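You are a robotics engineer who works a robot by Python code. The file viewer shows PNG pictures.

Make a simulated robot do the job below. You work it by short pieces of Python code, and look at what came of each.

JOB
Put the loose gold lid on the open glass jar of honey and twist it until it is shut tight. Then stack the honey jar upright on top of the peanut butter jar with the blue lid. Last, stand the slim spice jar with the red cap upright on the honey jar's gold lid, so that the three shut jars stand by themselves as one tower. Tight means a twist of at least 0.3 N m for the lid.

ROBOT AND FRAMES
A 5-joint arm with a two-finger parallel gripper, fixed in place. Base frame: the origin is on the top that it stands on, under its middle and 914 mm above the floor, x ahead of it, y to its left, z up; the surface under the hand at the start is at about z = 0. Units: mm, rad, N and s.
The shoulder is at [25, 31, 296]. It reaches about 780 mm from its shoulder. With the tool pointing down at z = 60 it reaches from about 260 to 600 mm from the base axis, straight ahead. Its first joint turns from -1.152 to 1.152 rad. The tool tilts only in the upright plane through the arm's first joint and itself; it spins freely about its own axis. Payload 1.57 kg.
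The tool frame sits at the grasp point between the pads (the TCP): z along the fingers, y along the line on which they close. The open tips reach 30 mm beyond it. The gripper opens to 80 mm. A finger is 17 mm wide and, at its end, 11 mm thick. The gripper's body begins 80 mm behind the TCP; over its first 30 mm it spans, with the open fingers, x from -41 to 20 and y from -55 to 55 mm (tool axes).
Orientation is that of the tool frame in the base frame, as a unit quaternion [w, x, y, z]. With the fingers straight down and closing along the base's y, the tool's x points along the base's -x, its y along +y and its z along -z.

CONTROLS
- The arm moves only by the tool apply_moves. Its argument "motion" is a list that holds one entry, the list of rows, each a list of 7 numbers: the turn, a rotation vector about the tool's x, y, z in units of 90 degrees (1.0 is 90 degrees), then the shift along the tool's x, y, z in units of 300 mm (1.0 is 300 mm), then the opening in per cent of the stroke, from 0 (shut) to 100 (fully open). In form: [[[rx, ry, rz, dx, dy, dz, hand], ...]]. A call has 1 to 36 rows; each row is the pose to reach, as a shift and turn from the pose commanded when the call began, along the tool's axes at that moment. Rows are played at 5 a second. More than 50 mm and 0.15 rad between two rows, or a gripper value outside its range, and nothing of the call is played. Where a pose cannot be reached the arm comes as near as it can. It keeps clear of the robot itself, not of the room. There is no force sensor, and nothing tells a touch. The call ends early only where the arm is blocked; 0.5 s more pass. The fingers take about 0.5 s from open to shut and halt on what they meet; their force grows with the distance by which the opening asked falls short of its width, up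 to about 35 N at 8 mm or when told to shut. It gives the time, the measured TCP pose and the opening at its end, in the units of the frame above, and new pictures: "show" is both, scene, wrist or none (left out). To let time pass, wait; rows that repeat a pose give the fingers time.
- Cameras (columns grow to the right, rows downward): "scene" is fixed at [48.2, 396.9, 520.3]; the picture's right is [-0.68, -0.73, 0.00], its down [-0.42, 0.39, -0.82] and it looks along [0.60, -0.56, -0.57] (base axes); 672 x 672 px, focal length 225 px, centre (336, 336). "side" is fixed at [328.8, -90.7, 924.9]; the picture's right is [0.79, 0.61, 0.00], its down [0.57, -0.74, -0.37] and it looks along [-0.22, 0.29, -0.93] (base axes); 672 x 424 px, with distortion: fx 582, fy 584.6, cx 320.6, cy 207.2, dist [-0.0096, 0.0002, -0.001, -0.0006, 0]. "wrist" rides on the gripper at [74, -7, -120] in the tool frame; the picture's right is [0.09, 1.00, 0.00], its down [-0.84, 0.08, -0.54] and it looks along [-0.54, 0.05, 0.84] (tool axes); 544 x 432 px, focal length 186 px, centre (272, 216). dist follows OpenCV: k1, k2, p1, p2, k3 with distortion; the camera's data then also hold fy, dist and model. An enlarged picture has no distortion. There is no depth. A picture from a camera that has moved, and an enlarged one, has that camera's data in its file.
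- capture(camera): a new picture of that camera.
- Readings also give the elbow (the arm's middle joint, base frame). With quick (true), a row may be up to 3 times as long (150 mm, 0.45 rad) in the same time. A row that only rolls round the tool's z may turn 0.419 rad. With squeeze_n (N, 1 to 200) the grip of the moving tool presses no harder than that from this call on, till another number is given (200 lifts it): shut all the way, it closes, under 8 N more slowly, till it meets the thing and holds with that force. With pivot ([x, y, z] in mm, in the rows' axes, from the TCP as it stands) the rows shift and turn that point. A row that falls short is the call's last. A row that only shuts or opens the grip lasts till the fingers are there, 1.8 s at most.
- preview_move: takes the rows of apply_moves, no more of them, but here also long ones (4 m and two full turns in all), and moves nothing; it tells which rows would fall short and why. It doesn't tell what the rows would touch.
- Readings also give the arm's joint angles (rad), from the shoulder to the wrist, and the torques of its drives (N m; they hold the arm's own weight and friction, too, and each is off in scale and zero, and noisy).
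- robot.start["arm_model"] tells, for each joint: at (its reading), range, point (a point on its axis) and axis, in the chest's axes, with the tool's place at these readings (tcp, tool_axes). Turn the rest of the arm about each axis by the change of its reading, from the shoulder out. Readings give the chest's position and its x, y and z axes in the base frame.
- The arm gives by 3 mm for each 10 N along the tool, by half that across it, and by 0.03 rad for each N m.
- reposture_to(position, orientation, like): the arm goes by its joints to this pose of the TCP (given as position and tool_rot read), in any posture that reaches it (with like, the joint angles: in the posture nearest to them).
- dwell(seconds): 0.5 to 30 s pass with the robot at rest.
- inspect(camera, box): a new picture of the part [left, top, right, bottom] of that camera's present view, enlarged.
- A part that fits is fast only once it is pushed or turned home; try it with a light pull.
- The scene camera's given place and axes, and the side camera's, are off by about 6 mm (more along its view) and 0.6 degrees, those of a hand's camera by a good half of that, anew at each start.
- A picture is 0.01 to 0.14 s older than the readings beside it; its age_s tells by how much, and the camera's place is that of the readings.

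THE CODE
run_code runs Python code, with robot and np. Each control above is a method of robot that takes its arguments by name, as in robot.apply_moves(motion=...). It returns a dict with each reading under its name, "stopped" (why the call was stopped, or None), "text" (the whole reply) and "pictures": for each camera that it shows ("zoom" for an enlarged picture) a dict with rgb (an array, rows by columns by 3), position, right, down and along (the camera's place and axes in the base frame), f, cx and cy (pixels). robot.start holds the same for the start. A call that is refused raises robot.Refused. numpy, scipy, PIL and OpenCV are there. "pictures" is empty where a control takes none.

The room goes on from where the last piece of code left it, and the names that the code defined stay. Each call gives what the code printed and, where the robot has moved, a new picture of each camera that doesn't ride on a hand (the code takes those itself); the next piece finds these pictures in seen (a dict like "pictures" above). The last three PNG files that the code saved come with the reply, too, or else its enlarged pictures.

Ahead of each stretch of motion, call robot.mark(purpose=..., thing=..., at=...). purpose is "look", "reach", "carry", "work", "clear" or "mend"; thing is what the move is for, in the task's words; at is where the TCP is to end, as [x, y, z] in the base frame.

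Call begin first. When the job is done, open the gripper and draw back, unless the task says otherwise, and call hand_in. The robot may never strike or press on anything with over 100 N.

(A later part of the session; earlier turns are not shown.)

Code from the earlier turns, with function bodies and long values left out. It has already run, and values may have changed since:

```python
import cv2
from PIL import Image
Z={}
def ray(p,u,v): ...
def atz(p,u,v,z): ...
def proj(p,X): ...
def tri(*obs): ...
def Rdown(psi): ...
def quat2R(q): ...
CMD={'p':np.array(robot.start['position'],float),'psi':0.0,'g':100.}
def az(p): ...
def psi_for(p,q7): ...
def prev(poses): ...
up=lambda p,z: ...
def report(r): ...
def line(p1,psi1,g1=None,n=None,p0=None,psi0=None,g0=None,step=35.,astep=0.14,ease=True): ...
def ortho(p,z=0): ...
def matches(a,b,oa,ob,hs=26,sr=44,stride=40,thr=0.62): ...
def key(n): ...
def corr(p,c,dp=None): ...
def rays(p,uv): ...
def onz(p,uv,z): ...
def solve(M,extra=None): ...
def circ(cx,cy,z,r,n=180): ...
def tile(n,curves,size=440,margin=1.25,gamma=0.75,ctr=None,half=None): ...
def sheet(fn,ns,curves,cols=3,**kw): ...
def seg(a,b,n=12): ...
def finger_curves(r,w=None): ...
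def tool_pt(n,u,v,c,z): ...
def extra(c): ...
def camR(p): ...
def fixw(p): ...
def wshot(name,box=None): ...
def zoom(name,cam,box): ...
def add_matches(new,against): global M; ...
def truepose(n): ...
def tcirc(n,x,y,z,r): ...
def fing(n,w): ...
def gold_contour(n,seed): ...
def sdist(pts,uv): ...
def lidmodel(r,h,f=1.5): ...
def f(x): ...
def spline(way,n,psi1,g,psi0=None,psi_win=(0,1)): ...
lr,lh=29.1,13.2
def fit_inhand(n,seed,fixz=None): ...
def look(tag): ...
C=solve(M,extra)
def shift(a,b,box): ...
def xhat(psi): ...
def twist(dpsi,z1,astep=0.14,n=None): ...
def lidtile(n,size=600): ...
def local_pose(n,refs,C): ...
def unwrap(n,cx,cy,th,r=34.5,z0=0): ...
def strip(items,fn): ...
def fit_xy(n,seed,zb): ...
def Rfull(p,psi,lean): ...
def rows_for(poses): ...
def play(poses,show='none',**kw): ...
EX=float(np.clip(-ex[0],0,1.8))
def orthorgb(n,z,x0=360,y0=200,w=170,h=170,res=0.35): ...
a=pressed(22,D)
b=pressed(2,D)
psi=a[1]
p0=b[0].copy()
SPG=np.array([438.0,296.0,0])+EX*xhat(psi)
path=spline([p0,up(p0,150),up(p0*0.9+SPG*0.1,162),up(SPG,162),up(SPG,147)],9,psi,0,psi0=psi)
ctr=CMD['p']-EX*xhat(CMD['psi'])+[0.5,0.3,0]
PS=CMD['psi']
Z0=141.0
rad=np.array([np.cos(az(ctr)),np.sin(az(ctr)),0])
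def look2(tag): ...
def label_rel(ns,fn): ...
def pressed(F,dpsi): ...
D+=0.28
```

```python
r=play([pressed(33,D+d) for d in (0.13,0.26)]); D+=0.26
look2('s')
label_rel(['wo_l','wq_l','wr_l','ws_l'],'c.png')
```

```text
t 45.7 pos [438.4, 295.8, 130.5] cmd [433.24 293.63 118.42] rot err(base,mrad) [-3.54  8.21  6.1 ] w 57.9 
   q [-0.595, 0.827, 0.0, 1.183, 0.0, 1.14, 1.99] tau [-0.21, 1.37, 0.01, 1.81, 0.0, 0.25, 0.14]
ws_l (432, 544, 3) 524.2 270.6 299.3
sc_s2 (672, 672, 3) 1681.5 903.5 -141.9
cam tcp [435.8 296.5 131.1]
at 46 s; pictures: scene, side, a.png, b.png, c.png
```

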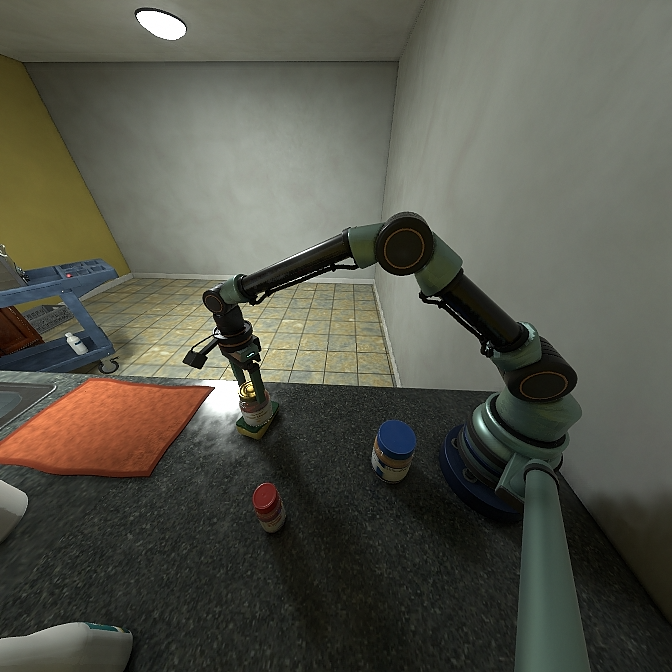

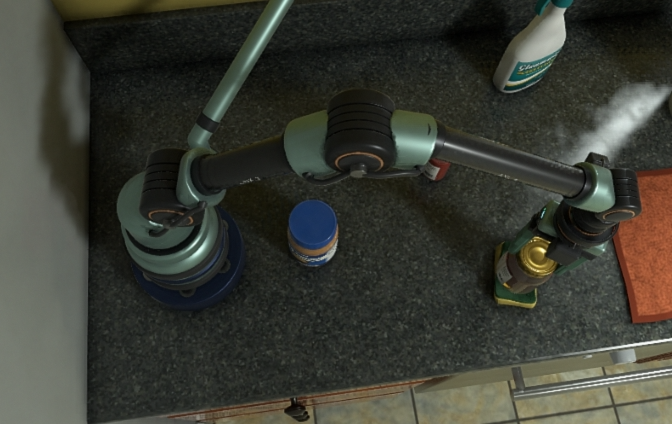

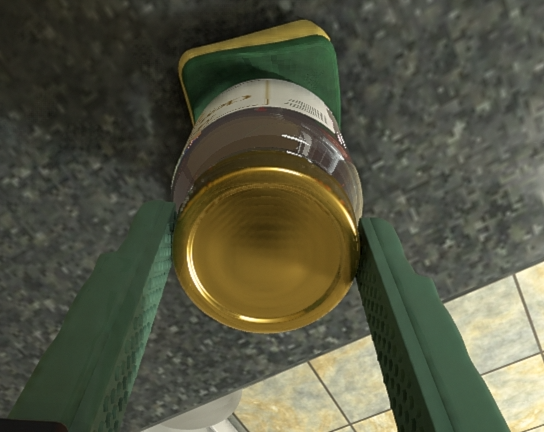

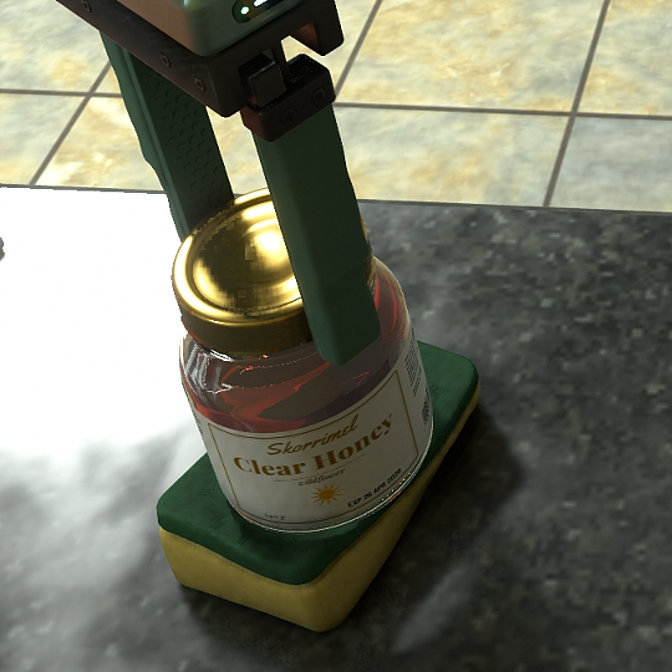

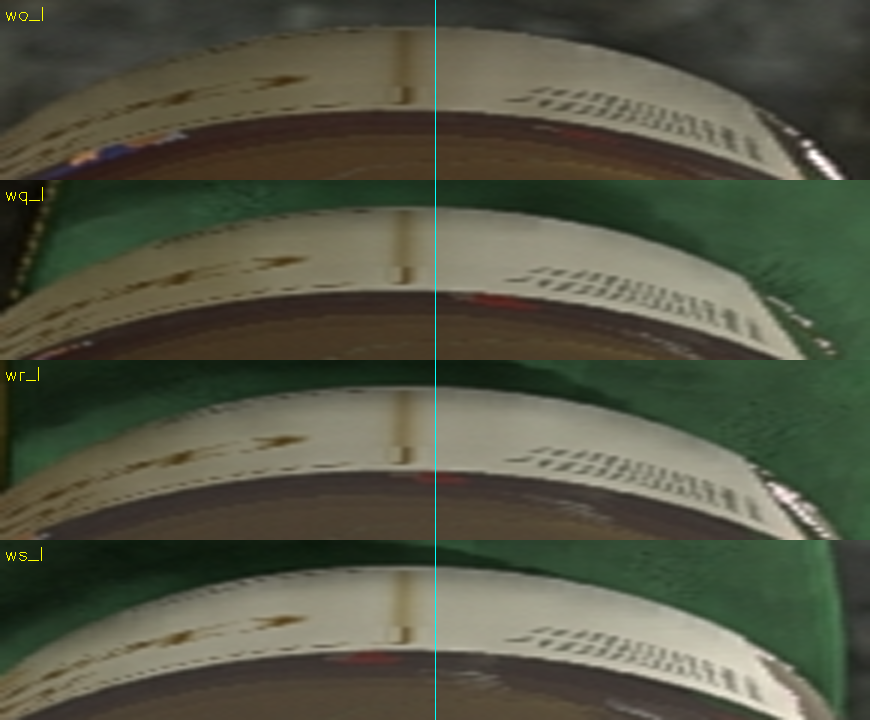

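```python
robot.mark(purpose='carry',thing='honey jar, to the counter near the base for the last twist',at=[262,152,112])
psi=CMD['psi']; a=pressed(17.5,D); p0=up(ctr+EX*xhat(psi),143)
G=np.array([261.,152,0])+EX*xhat(psi-0.3)
path=spline([p0,up(p0,160),up(p0*0.85+G*0.15,162),up(p0*0.15+G*0.85,145),up(G,135),up(G,116)],10,psi-0.3,0,psi0=psi,psi_win=(0.1,0.9))
for p,_,_ in path: print(p,round(np.linalg.norm(p[:2]-p0[:2])))
r=play([a,(p0,psi,0,0.)]+path)
tau_hang=np.array(r['joint torques'])
robot.mark(purpose='work',thing='gold lid',at=[262,152,112])
ctr=CMD['p']-EX*xhat(CMD['psi']); PS=CMD['psi']; Z0=111.3; D=0
rad=np.array([np.cos(az(ctr)),np.sin(az(ctr)),0])
def pressed(F,dpsi):
    return (up(ctr+EX*xhat(PS+dpsi)-0.105*F*rad,Z0-0.295*F),PS+dpsi,0,0.00043*F)
r=play([pressed(F,0) for F in (0,14,28,37)])
print('force incl. jar',(r['joint torques'][1]-tau_hang[1])/0.263,(r['joint torques'][3]-tau_hang[3])/((303-np.hypot(*r['elbow'][:2]))/1000))
wshot('wt_l',[195,110,350,263]); zoom('sp1b','scene',[225,385,290,450]); zoom('sc_t','scene',[305,375,385,465]); print(Z['wt_l']['tcp'])
```

```text
[435.82 295.02 153.  ] 3
[419.1  281.44 159.5 ] 25
[395.25 262.06 158.46] 56
[371.45 242.73 155.95] 86
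[347.69 223.43 152.87] 117
[323.98 204.17 149.32] 147
[300.33 184.95 145.13] 178
[276.96 165.97 138.93] 208
[262.47 154.2  126.39] 227
[260.64 152.71 116.  ] 229
t 48.5 pos [262.0, 152.9, 115.7] cmd [260.64 152.71 116.  ] rot err(base,mrad) [ 0.    0.   -2.86] w 57.9 
   q [-0.529, 0.115, 0.0, 2.339, 0.0, 0.688, 1.634] tau [-0.89, -5.36, 0.03, -3.15, 0.01, 0.08, -0.02]
t 49.4 pos [261.4, 153.0, 112.1] cmd [257.28 150.76 100.38] rot err(base,mrad) [ 0.    0.   -2.86] w 57.9 
   q [-0.529, 0.129, 0.0, 2.34, 0.0, 0.672, 1.634] tau [-0.63, 3.45, -0.06, 3.64, 0.02, 0.53, -0.07]
force incl. jar 33.49809885931559 33.0872365811219
wt_l (432, 544, 3) 524.2 270.6 299.3
sp1b (672, 672, 3) 2328.2 1147.6 -506.6
sc_t (672, 672, 3) 1681.5 268.8 -291.2
[261.9 153.6 111.7]
at 49 s; pictures: scene, side, wt_l.png, sp1b.png, sc_t.png
```

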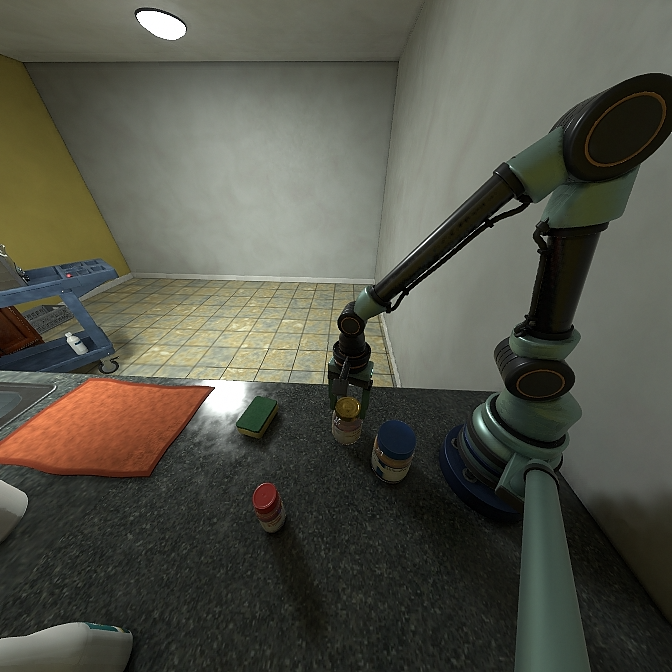

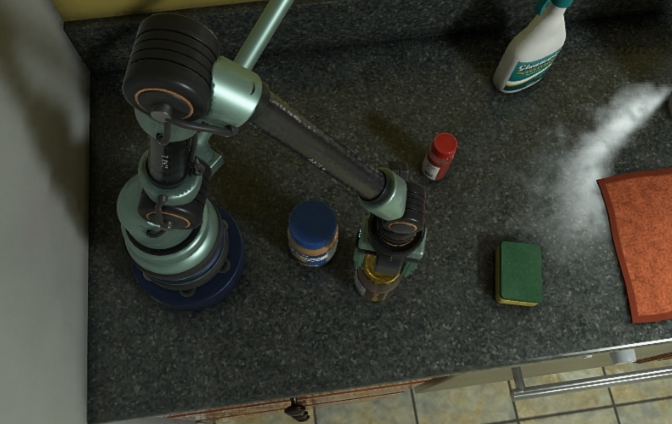

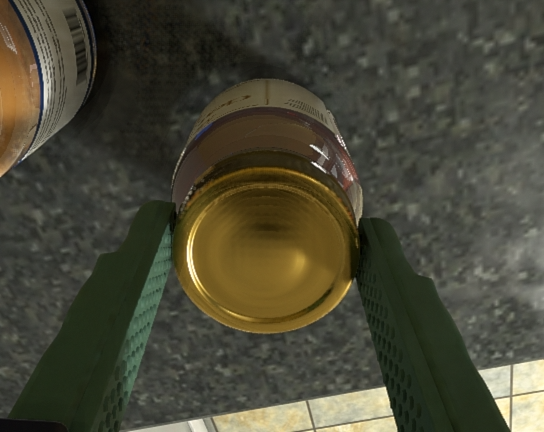

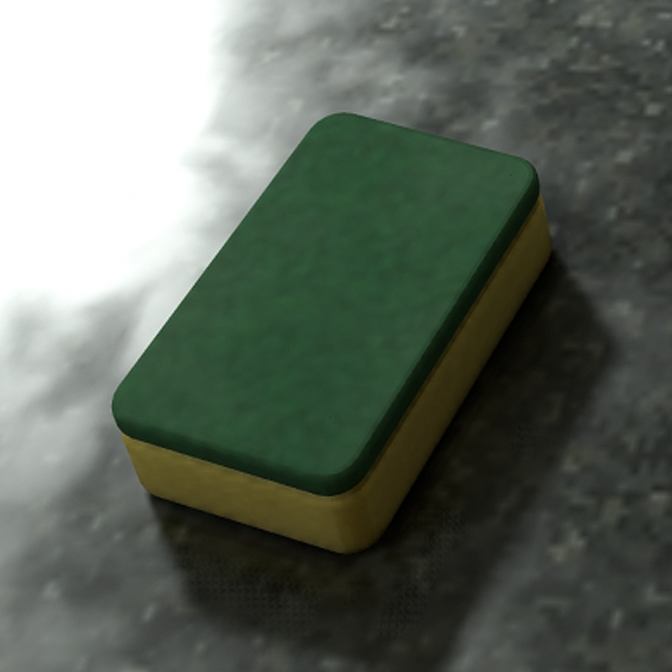

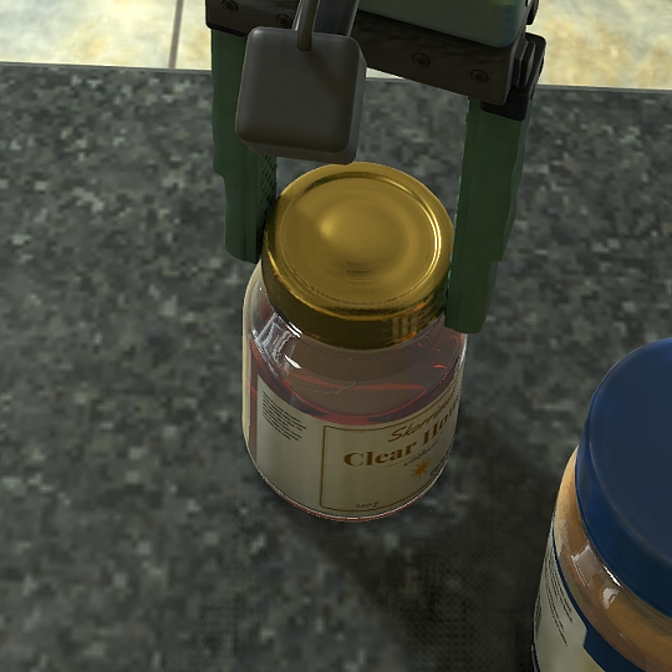

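```python
def force(r): return (r['joint torques'][1]-tau_hang[1])/0.263,(r['joint torques'][3]-tau_hang[3])/((303-np.hypot(*r['elbow'][:2]))/1000)
r=play([pressed(F,0) for F in (46,53,57)]); print(force(r))
if r['stopped'] is None:
    r=play([pressed(57,d) for d in (0.06,0.13,0.20,0.26)]); D=0.26; print(force(r))
wshot('wu_l',[195,110,350,263]); zoom('sc_u','scene',[305,375,385,465]); print(Z['wu_l']['tcp'])
label_rel(['wl_l','wn_l','wo_l','wt_l','wu_l'],'c.png')
```

```text
t 50.1 pos [261.5, 153.0, 111.9] cmd [255.47 149.7   94.48] rot err(base,mrad) [-2.37  3.8  -5.61] w 57.9 
   q [-0.529, 0.133, 0.0, 2.337, 0.0, 0.675, 1.634] tau [-0.55, 7.75, 0.0, 5.13, 0.03, 0.04, -0.07]
(np.float64(49.847908745247146), np.float64(40.34791147153009))
t 51.3 pos [262.1, 153.2, 110.2] cmd [255.66 149.77  94.48] rot err(base,mrad) [-0.6   5.62  7.32] w 57.9 
   q [-0.531, 0.136, 0.0, 2.34, 0.0, 0.672, 1.883] tau [-0.51, 6.34, 0.0, 4.42, 0.01, 0.23, 0.21]
(np.float64(44.48669201520912), np.float64(37.36743319455848))
wu_l (432, 544, 3) 524.2 270.6 299.3
sc_u (672, 672, 3) 1681.5 268.8 -291.2
[261.1 153.4 110.7]
at 51 s; pictures: scene, side, wu_l.png, sc_u.png, c.png
```

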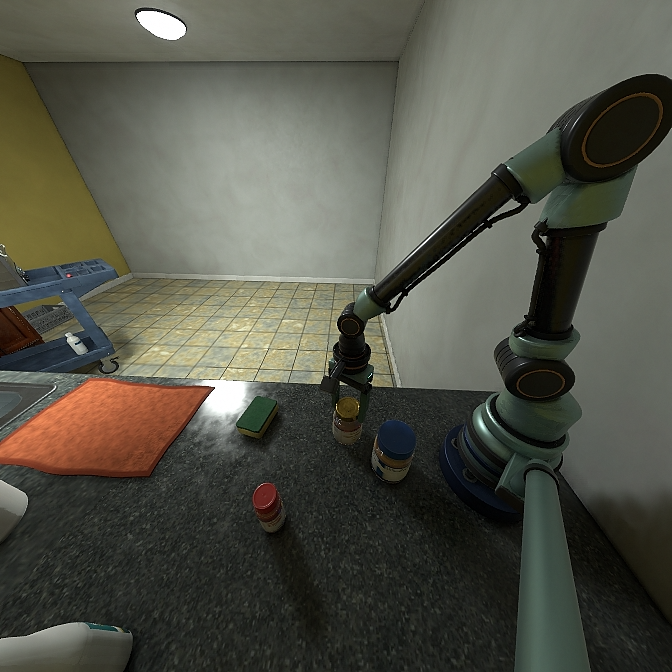

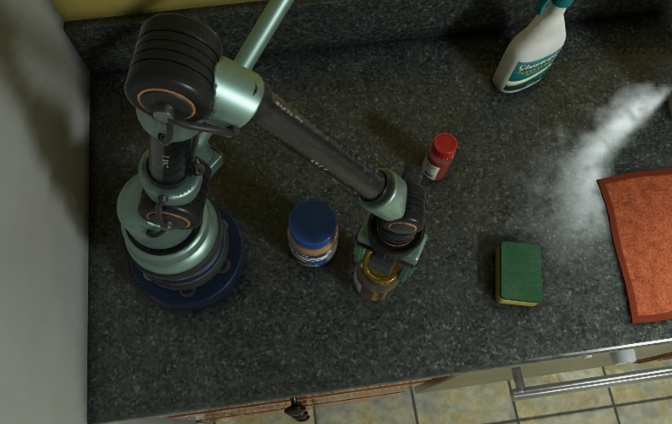

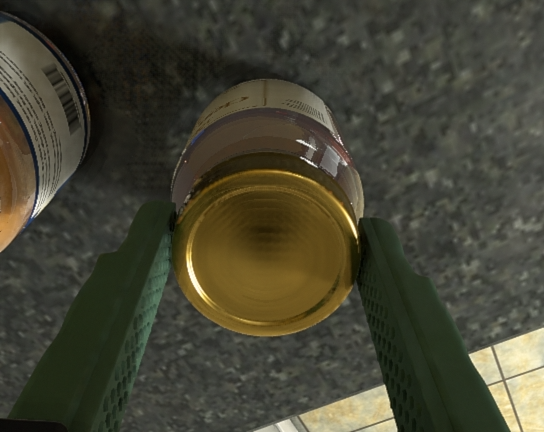

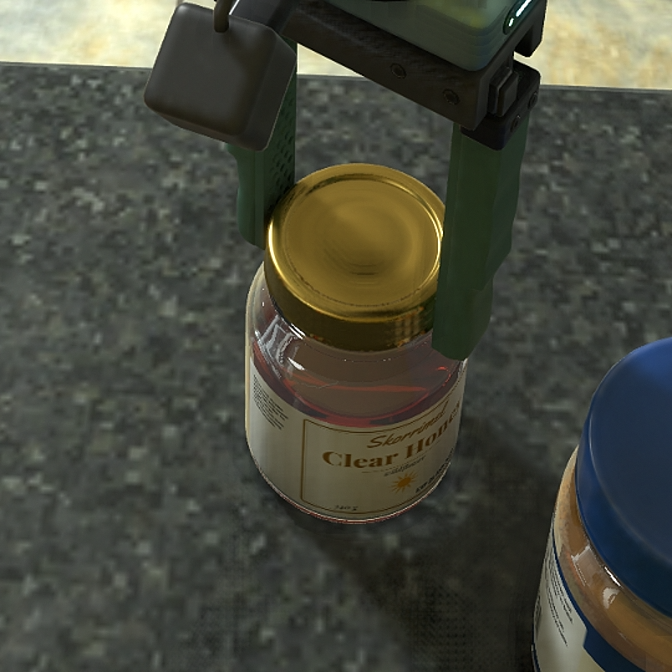

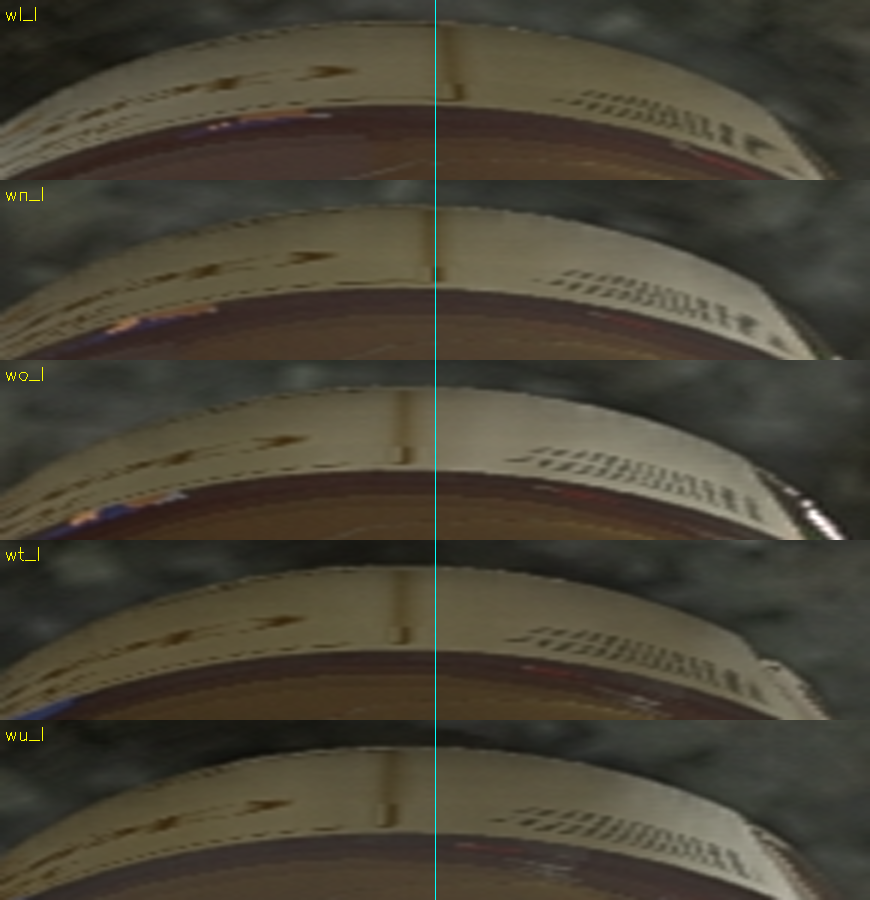

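```python
psi=CMD['psi']; c0=ctr+[0.3,0.4,0]
rows=[pressed(28,D),(up(ctr+EX*xhat(psi),110),psi,0,0.),(up(ctr+EX*xhat(psi),110),psi,84),(up(c0,121),psi,84),(up(c0,132),psi,84),(up(c0,132),psi,50)]
r=play(rows)
tau_free=np.array(r['joint torques'])
zoom('sc_v','scene',[305,375,385,465]); wshot('wv_l',[195,110,350,263]); wshot('wv_t',[100,10,440,280])
add_matches(['wv_t'],['w_pb','sc_t1','si_t1','wb_l','we_t']); tv=local_pose('wv_t',['w_pb','sc_t1','si_t1','wb_l','we_t'],C)
sheet('a.png',['sc_v','wv_l'],[circ(262,152.6,85+lh-.5,lr-.4),circ(262,152.6,85,lr)]+fing('wv_l',r['gripper_width']),cols=2,size=620,margin=1.1)
```

```text
t 53.3 pos [262.3, 153.7, 132.9] cmd [261.3 152.4 132. ] rot err(base,mrad) [ 1.56 -1.26 -1.12] w 39.9 
   q [-0.529, 0.059, 0.0, 2.327, 0.0, 0.756, 1.89] tau [-0.37, -4.11, 0.2, -2.19, 0.02, 0.02, -0.06]
sc_v (672, 672, 3) 1681.5 268.8 -291.2
wv_l (432, 544, 3) 524.2 270.6 299.3
wv_t (432, 544, 3) 297.1 275.2 329.6
wv_t w_pb 109; wv_t sc_t1 84; wv_t si_t1 14; wv_t wb_l 6; wv_t we_t 69; 
wv_t true [262.24 153.72 133.49] tilt mrad [-0.15 -0.12 -1.75] n 282
at 53 s; pictures: scene, side, wv_l.png, wv_t.png, a.png
```

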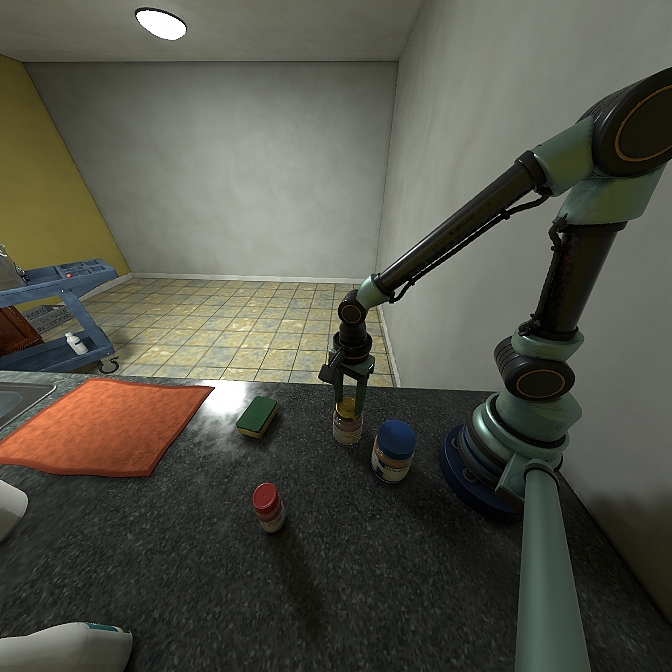

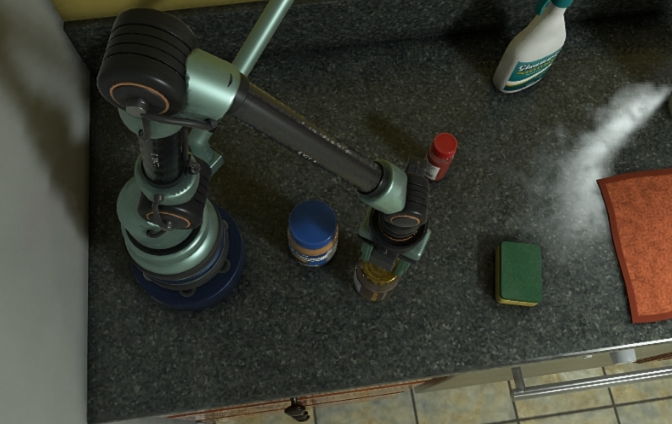

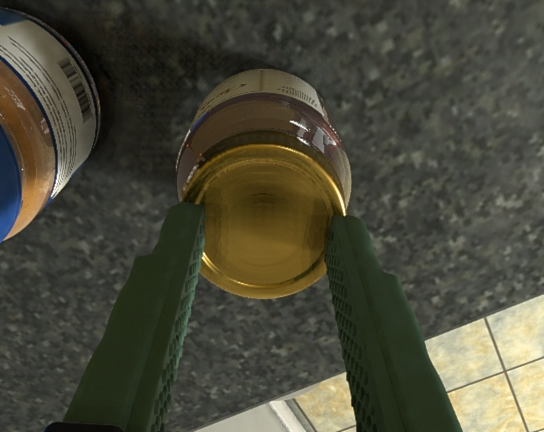

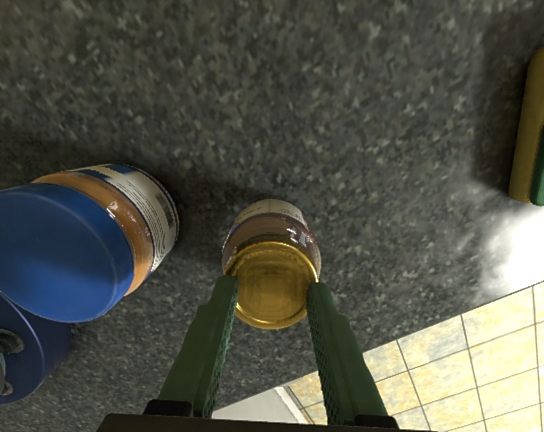

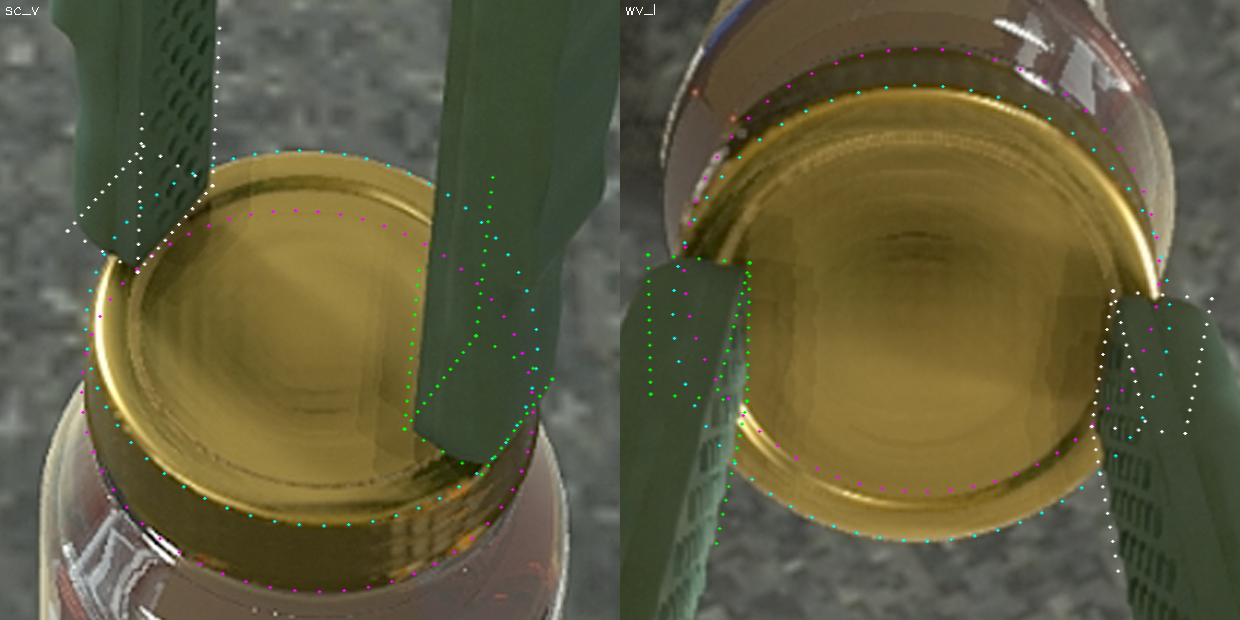

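```python
ctr=np.array([261.1,151.5,0]); PS=CMD['psi']; rad=np.array([np.cos(az(ctr)),np.sin(az(ctr)),0])
def toppress(d,dpsi): return (up(ctr-0.34*d*rad,128.0-d),PS+dpsi,50,0.00125*d)
def force2(r): return (r['joint torques'][1]-tau_free[1])/0.263,(r['joint torques'][3]-tau_free[3])/((303-np.hypot(*r['elbow'][:2]))/1000)
r=play([toppress(d,0) for d in (0,6,12,16.5,18.6)]); print(force2(r))
wshot('ww_l',[195,110,350,263]); print(Z['ww_l']['tcp'])
if r['stopped'] is None:
    r=play([toppress(18.6,d) for d in (0.08,0.17,0.26)]); D=0.26; print(force2(r))
wshot('wx_l',[195,110,350,263]); zoom('sc_x','scene',[305,375,385,465]); print(Z['wx_l']['tcp'])
def label_rel(ns,fn,y0=60):
    ims=[]
    for n in ns:
        im=Z[n]['rgb'][y0:y0+60,200:345]; ims.append(cv2.resize(im,None,fx=6,fy=3,interpolation=cv2.INTER_CUBIC))
        cv2.putText(ims[-1],n,(4,20),0,.6,(255,255,0))
    im=np.vstack(ims); im[:,435]=(0,255,255); Image.fromarray(im).save(fn)
label_rel(['wv_l','ww_l','wx_l'],'c.png')
```

```text
STOPPED stopped in row 5: the arm was blocked; the commanded pose is now the measured one time: 54.7
position: [262.4, 152.9, 130.6]
tool_rot: [-0.001, 0.629, 0.777, 0.0]
gripper_width: 39.9
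joint angles: [-0.527, 0.07, 0.0, 2.33, 0.0, 0.744, 1.888]
joint torques: [-0.24, -3.14, 0.01, -1.71, 0.01, 0.14, -0.05]
elbow: [70.8, 40.5, 550.7]
joints allow a turn about the tool's z of: [1.047, -4.887]
chest position: [0.5, -0.3, 295.5]
chest axes: [[1.0, 0.0, 0.0], [0.0, 1.0, 0.0], [0.0, 0.0, 1.0]]
stopped in row 5: the arm was blocked; the commanded pose is now the measured one
t 54.7 pos [262.4, 152.9, 130.6] cmd [261.3 152.4 132. ] rot err(base,mrad) [ 1.26  1.56 -1.12] w 39.9 
   q [-0.527, 0.07, 0.0, 2.33, 0.0, 0.744, 1.888] tau [-0.24, -3.14, 0.01, -1.71, 0.01, 0.14, -0.05]
(np.float64(3.6882129277566547), np.float64(2.167681449725074))
ww_l (432, 544, 3) 524.2 270.6 299.3
[262.6 152.4 130.4]
wx_l (432, 544, 3) 524.2 270.6 299.3
sc_x (672, 672, 3) 1681.5 268.8 -291.2
[262.6 152.4 130.4]
at 55 s; pictures: scene, side, wx_l.png, sc_x.png, c.png
```

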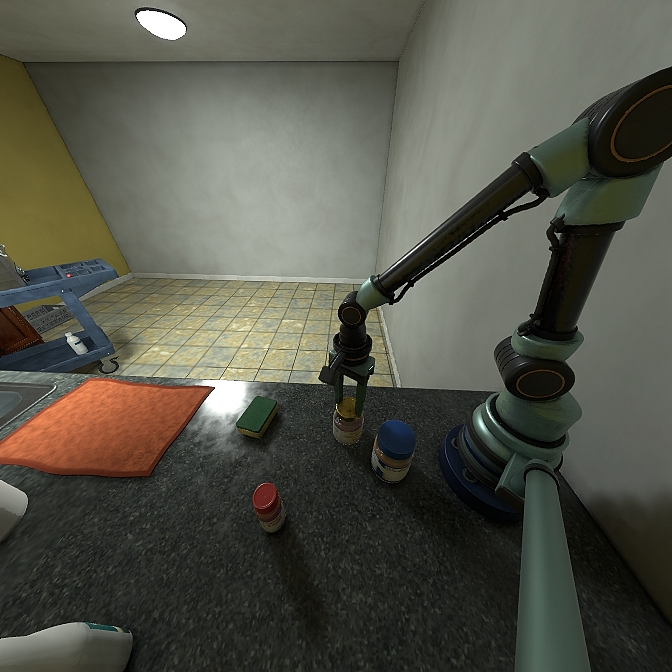

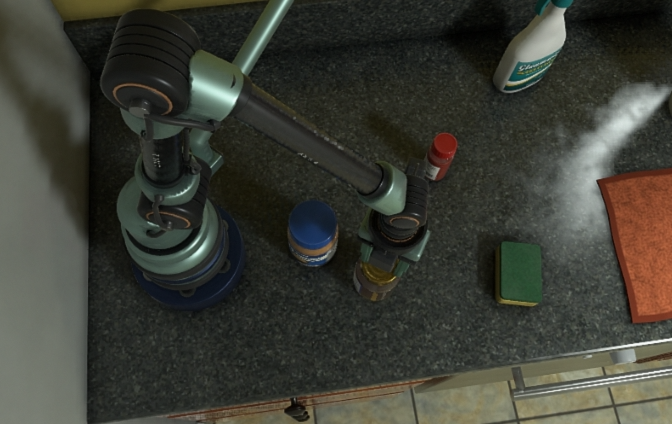

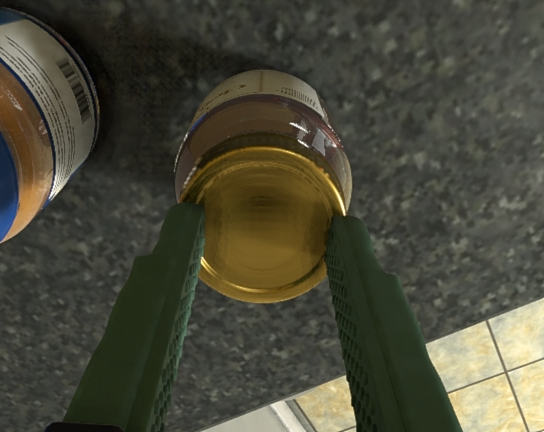

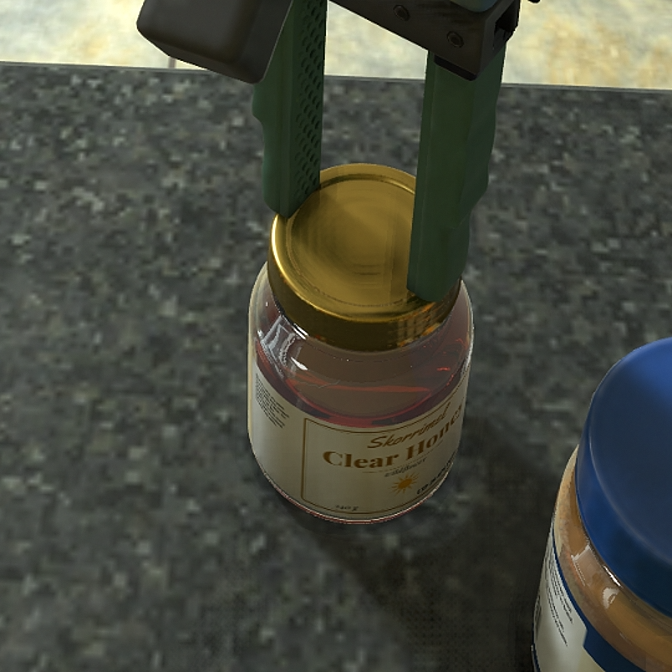

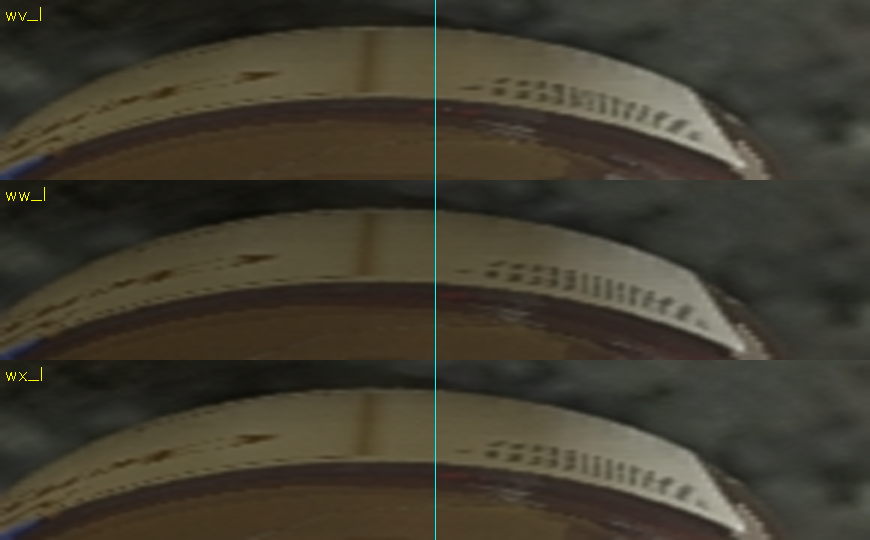

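```python
wshot('wx_t',[100,10,440,280]); add_matches(['wx_t'],['w_pb','sc_t1','si_t1','wv_t','we_t']); tx=local_pose('wx_t',['w_pb','sc_t1','si_t1','wv_t','we_t'],C)
CMD.update(p=(tx+np.array([262.5,152.65,130.5]))/2,lean=0.); print(CMD)
ctr=np.array([262.1,152.6,0]); tau_free=np.array([0,-3.65,0,-1.95,0,0.08,-0.055])
r=play([toppress(d,0) for d in (1,6,11)]); print(force2(r))
zc=r['position'][2]; wshot('wy_l',[195,110,350,263]); print(Z['wy_l']['tcp'])
zc=(zc+Z['wy_l']['tcp'][2])/2; print('lag',zc-CMD['p'][2])
```

```text
wx_t (432, 544, 3) 297.1 275.2 329.6
wx_t w_pb 108; wx_t sc_t1 91; wx_t si_t1 13; wx_t wv_t 219; wx_t we_t 71; 
wx_t true [261.93 153.23 130.4 ] tilt mrad [-1.59  0.17 -1.11] n 502
{'p': array([262.22, 152.94, 130.45]), 'psi': np.float64(1.3599246301231425), 'g': 50, 'lean': 0.0}
STOPPED stopped in row 3: the arm was blocked; the commanded pose is now the measured one time: 56.1
position: [262.8, 153.1, 130.6]
tool_rot: [-0.001, 0.63, 0.777, -0.002]
gripper_width: 39.5
joint angles: [-0.527, 0.073, 0.0, 2.327, 0.0, 0.747, 1.89]
joint torques: [-0.48, -2.84, 0.1, -1.34, 0.02, 0.08, -0.05]
elbow: [71.9, 43.3, 551.3]
joints allow a turn about the tool's z of: [1.047, -4.887]
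chest position: [0.5, -0.3, 295.5]
chest axes: [[1.0, 0.0, 0.0], [0.0, 1.0, 0.0], [0.0, 0.0, 1.0]]
stopped in row 3: the arm was blocked; the commanded pose is now the measured one
t 56.1 pos [262.8, 153.1, 130.6] cmd [262.22 152.94 130.45] rot err(base,mrad) [-1.85  4.07 -2.67] w 39.5 
   q [-0.527, 0.073, 0.0, 2.327, 0.0, 0.747, 1.89] tau [-0.48, -2.84, 0.1, -1.34, 0.02, 0.08, -0.05]
(np.float64(3.079847908745247), np.float64(2.784517422034972))
wy_l (432, 544, 3) 524.2 270.6 299.3
[263.  153.2 129.6]
lag -0.35107384540441444
at 56 s; pictures: scene, side, wx_t.png, wy_l.png
```

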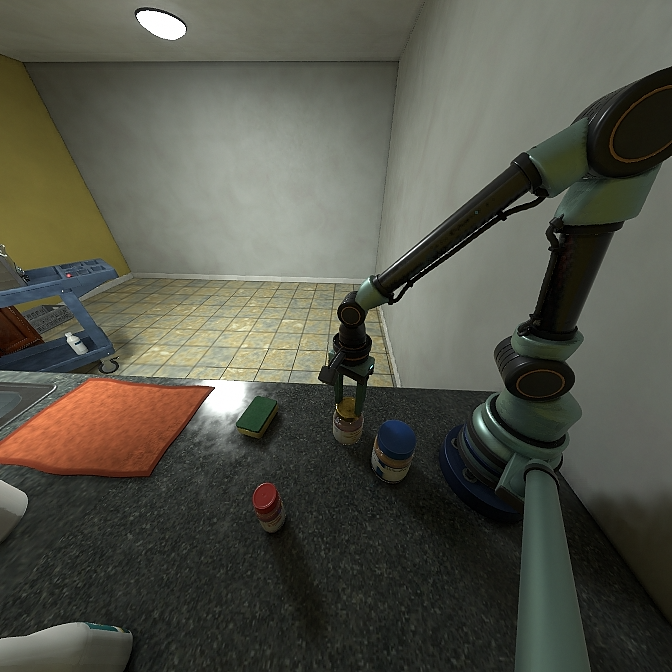

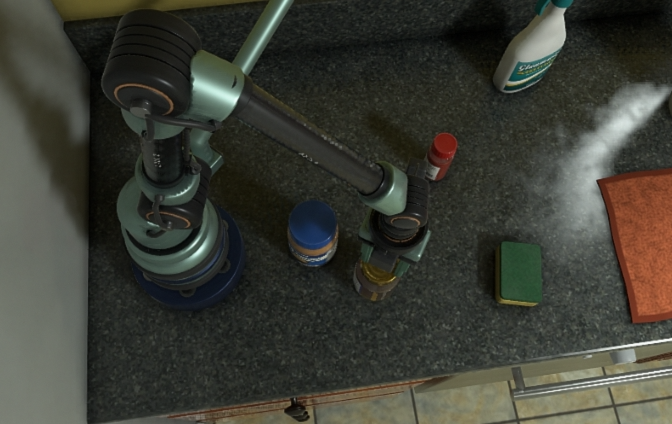

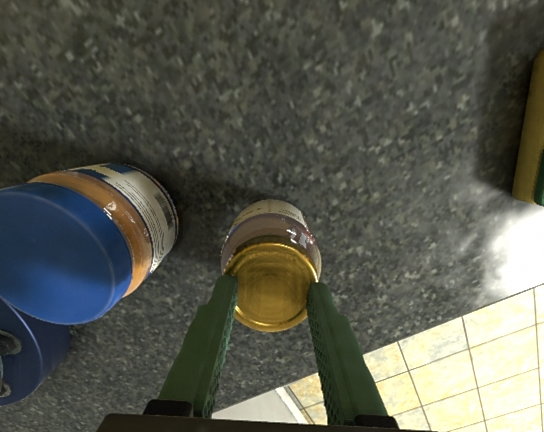

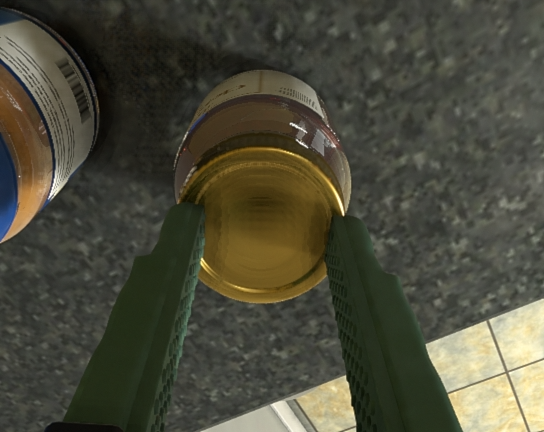

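```python
CMD.update(p=np.array([262.4,153.0,130.3]),lean=0.)
ctr=np.array([262.3,152.8,0]); ZC=130.3
def toppress(d,dpsi): return (up(ctr-0.33*d*rad,ZC-d),PS+dpsi,50,0.00115*d)
ok=True; dl=0
for ds in [(4.5,9),(12.5,15.5),(18,20)]:
    r=play([toppress(d,0) for d in ds]); F=force2(r); print('depth',ds[-1],'force',F)
    if r['stopped']: ok=False; break
    dl=ds[-1]
    if F[0]>53: break
wshot('wy_l',[195,110,350,263])
if ok and F[0]<62:
    r=play([toppress(dl,d) for d in (0.07,0.15,0.24)]); D=0.24; print(force2(r))
wshot('wz_l',[195,110,350,263]); zoom('sc_z','scene',[305,375,385,465]); print(Z['wz_l']['tcp'])
label_rel(['wx_l','wy_l','wz_l'],'c.png')
```

```text
t 56.7 pos [262.7, 153.0, 130.3] cmd [259.73 151.31 121.3 ] rot err(base,mrad) [ 0.    0.   -2.67] w 39.5 
   q [-0.527, 0.072, 0.0, 2.33, 0.0, 0.742, 1.888] tau [0.23, 3.35, 0.03, 3.45, 0.0, 0.44, -0.05]
depth 9 force (np.float64(26.61596958174905), np.float64(24.52103557034107))
STOPPED stopped in row 2: the arm was blocked; the commanded pose is now the measured one time: 57.6
position: [262.2, 153.7, 129.5]
tool_rot: [-0.001, 0.631, 0.776, -0.001]
gripper_width: 40.0
joint angles: [-0.527, 0.072, 0.0, 2.327, 0.0, 0.744, 1.89]
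joint torques: [-0.45, -2.32, 0.06, -1.27, 0.01, 0.11, -0.06]
elbow: [71.8, 41.2, 547.8]
joints allow a turn about the tool's z of: [1.047, -4.887]
chest position: [0.5, -0.3, 295.5]
chest axes: [[1.0, 0.0, 0.0], [0.0, 1.0, 0.0], [0.0, 0.0, 1.0]]
stopped in row 2: the arm was blocked; the commanded pose is now the measured one
t 57.6 pos [262.2, 153.7, 129.5] cmd [259.73 151.31 121.3 ] rot err(base,mrad) [-0.3   2.81 -5.48] w 40.0 
   q [-0.527, 0.072, 0.0, 2.327, 0.0, 0.744, 1.89] tau [-0.45, -2.32, 0.06, -1.27, 0.01, 0.11, -0.06]
depth 15.5 force (np.float64(5.057034220532319), np.float64(3.087834108857764))
wy_l (432, 544, 3) 524.2 270.6 299.3
wz_l (432, 544, 3) 524.2 270.6 299.3
sc_z (672, 672, 3) 1681.5 268.8 -291.2
[263.2 153.3 129.7]
at 58 s; pictures: scene, side, wz_l.png, sc_z.png, c.png
```

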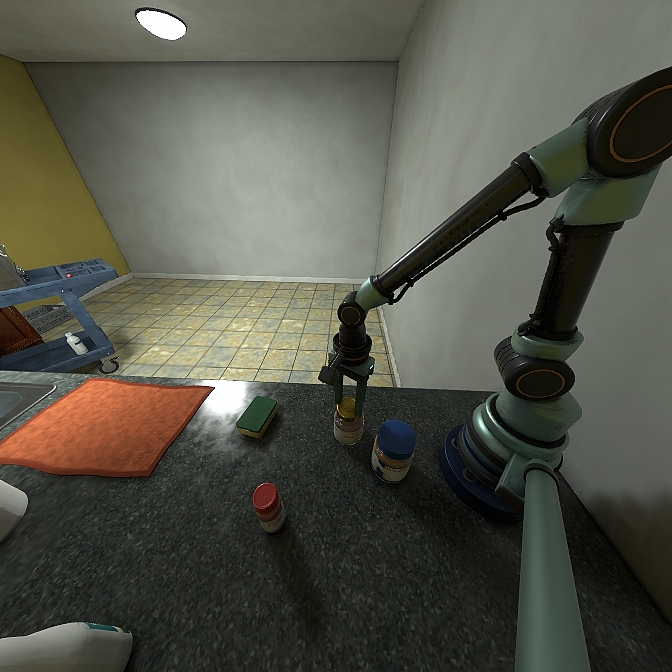

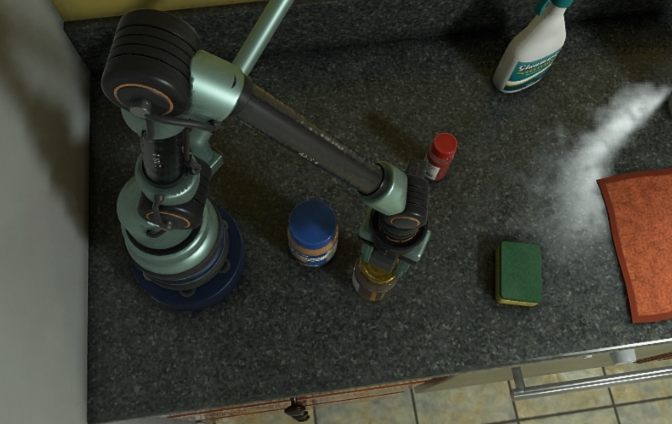

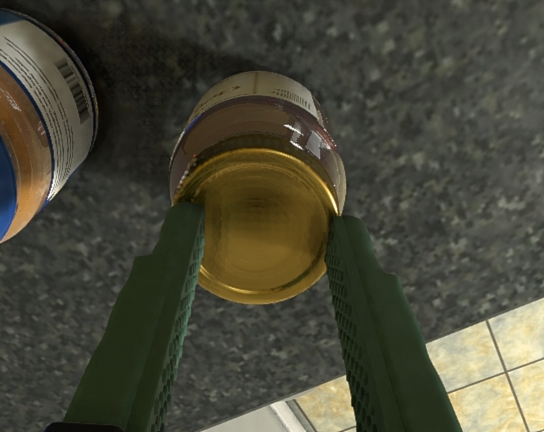

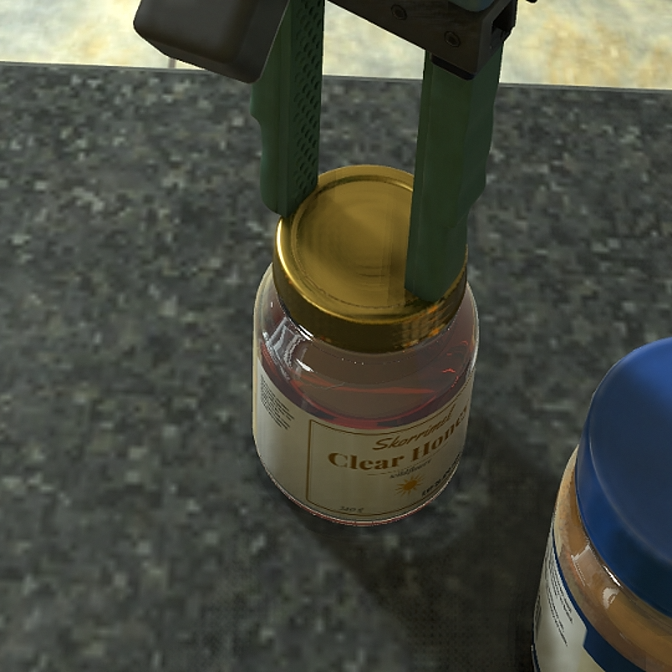

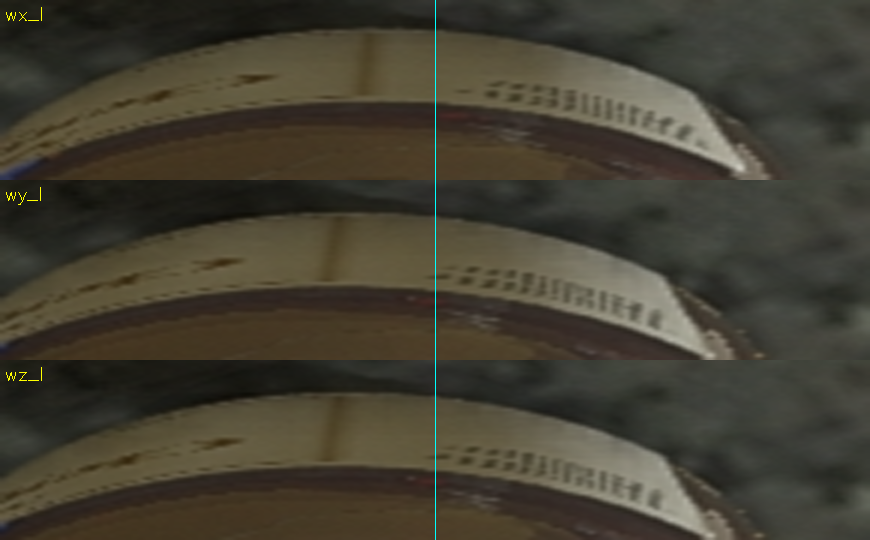

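```python
CMD.update(p=np.array([262.5,153.3,130.0]),lean=0.)
robot.mark(purpose='reach',thing='gold lid',at=[260,152,115])
ps=CMD['psi']; cj=np.array([260.0,151.8,0])
r=play([(up(CMD['p'],133.5),ps,50),(up(CMD['p'],133.5),ps,88),(up(cj,130),ps-0.14,88),(up(cj,122),ps-0.28,88),(up(cj,115),ps-0.42,88),(up(cj,115),ps-0.42,0)])
tau_free=np.array(r['joint torques'])
wshot('wA_l',[195,110,350,263]); wshot('wA_t',[100,10,440,280]); zoom('sc_A','scene',[305,375,385,465])
add_matches(['wA_t'],['w_pb','sc_t1','si_t1','wv_t','we_t']); tA=local_pose('wA_t',['w_pb','sc_t1','si_t1','wv_t','we_t'],C)
print(fit_xy('wA_l',(267,240),tA[2]-85.0))
sheet('a.png',['sc_A','wA_l'],[circ(260,151.8,85+lh-.5,lr-.4),circ(260,151.8,85,lr)],cols=2,size=620,margin=1.3)
```

```text
t 60.1 pos [260.3, 151.1, 112.7] cmd [260.  151.8 115. ] rot err(base,mrad) [-2.66  3.59 -2.58] w 57.6 
   q [-0.529, 0.115, 0.0, 2.347, 0.0, 0.682, 1.471] tau [-0.35, -4.33, 0.07, -2.43, 0.0, -0.06, -0.06]
wA_l (432, 544, 3) 524.2 270.6 299.3
wA_t (432, 544, 3) 297.1 275.2 329.6
sc_A (672, 672, 3) 1681.5 268.8 -291.2
wA_t w_pb 109; wA_t sc_t1 81; wA_t si_t1 16; wA_t wv_t 137; wA_t we_t 60; 
wA_t true [259.74 152.1  114.57] tilt mrad [-2.19  2.24 -2.52] n 403
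wA_l [-0.43 -0.01] 0.7460875015033239
[-0.43 -0.01]
at 60 s; pictures: scene, side, wA_t.png, sc_A.png, a.png
```

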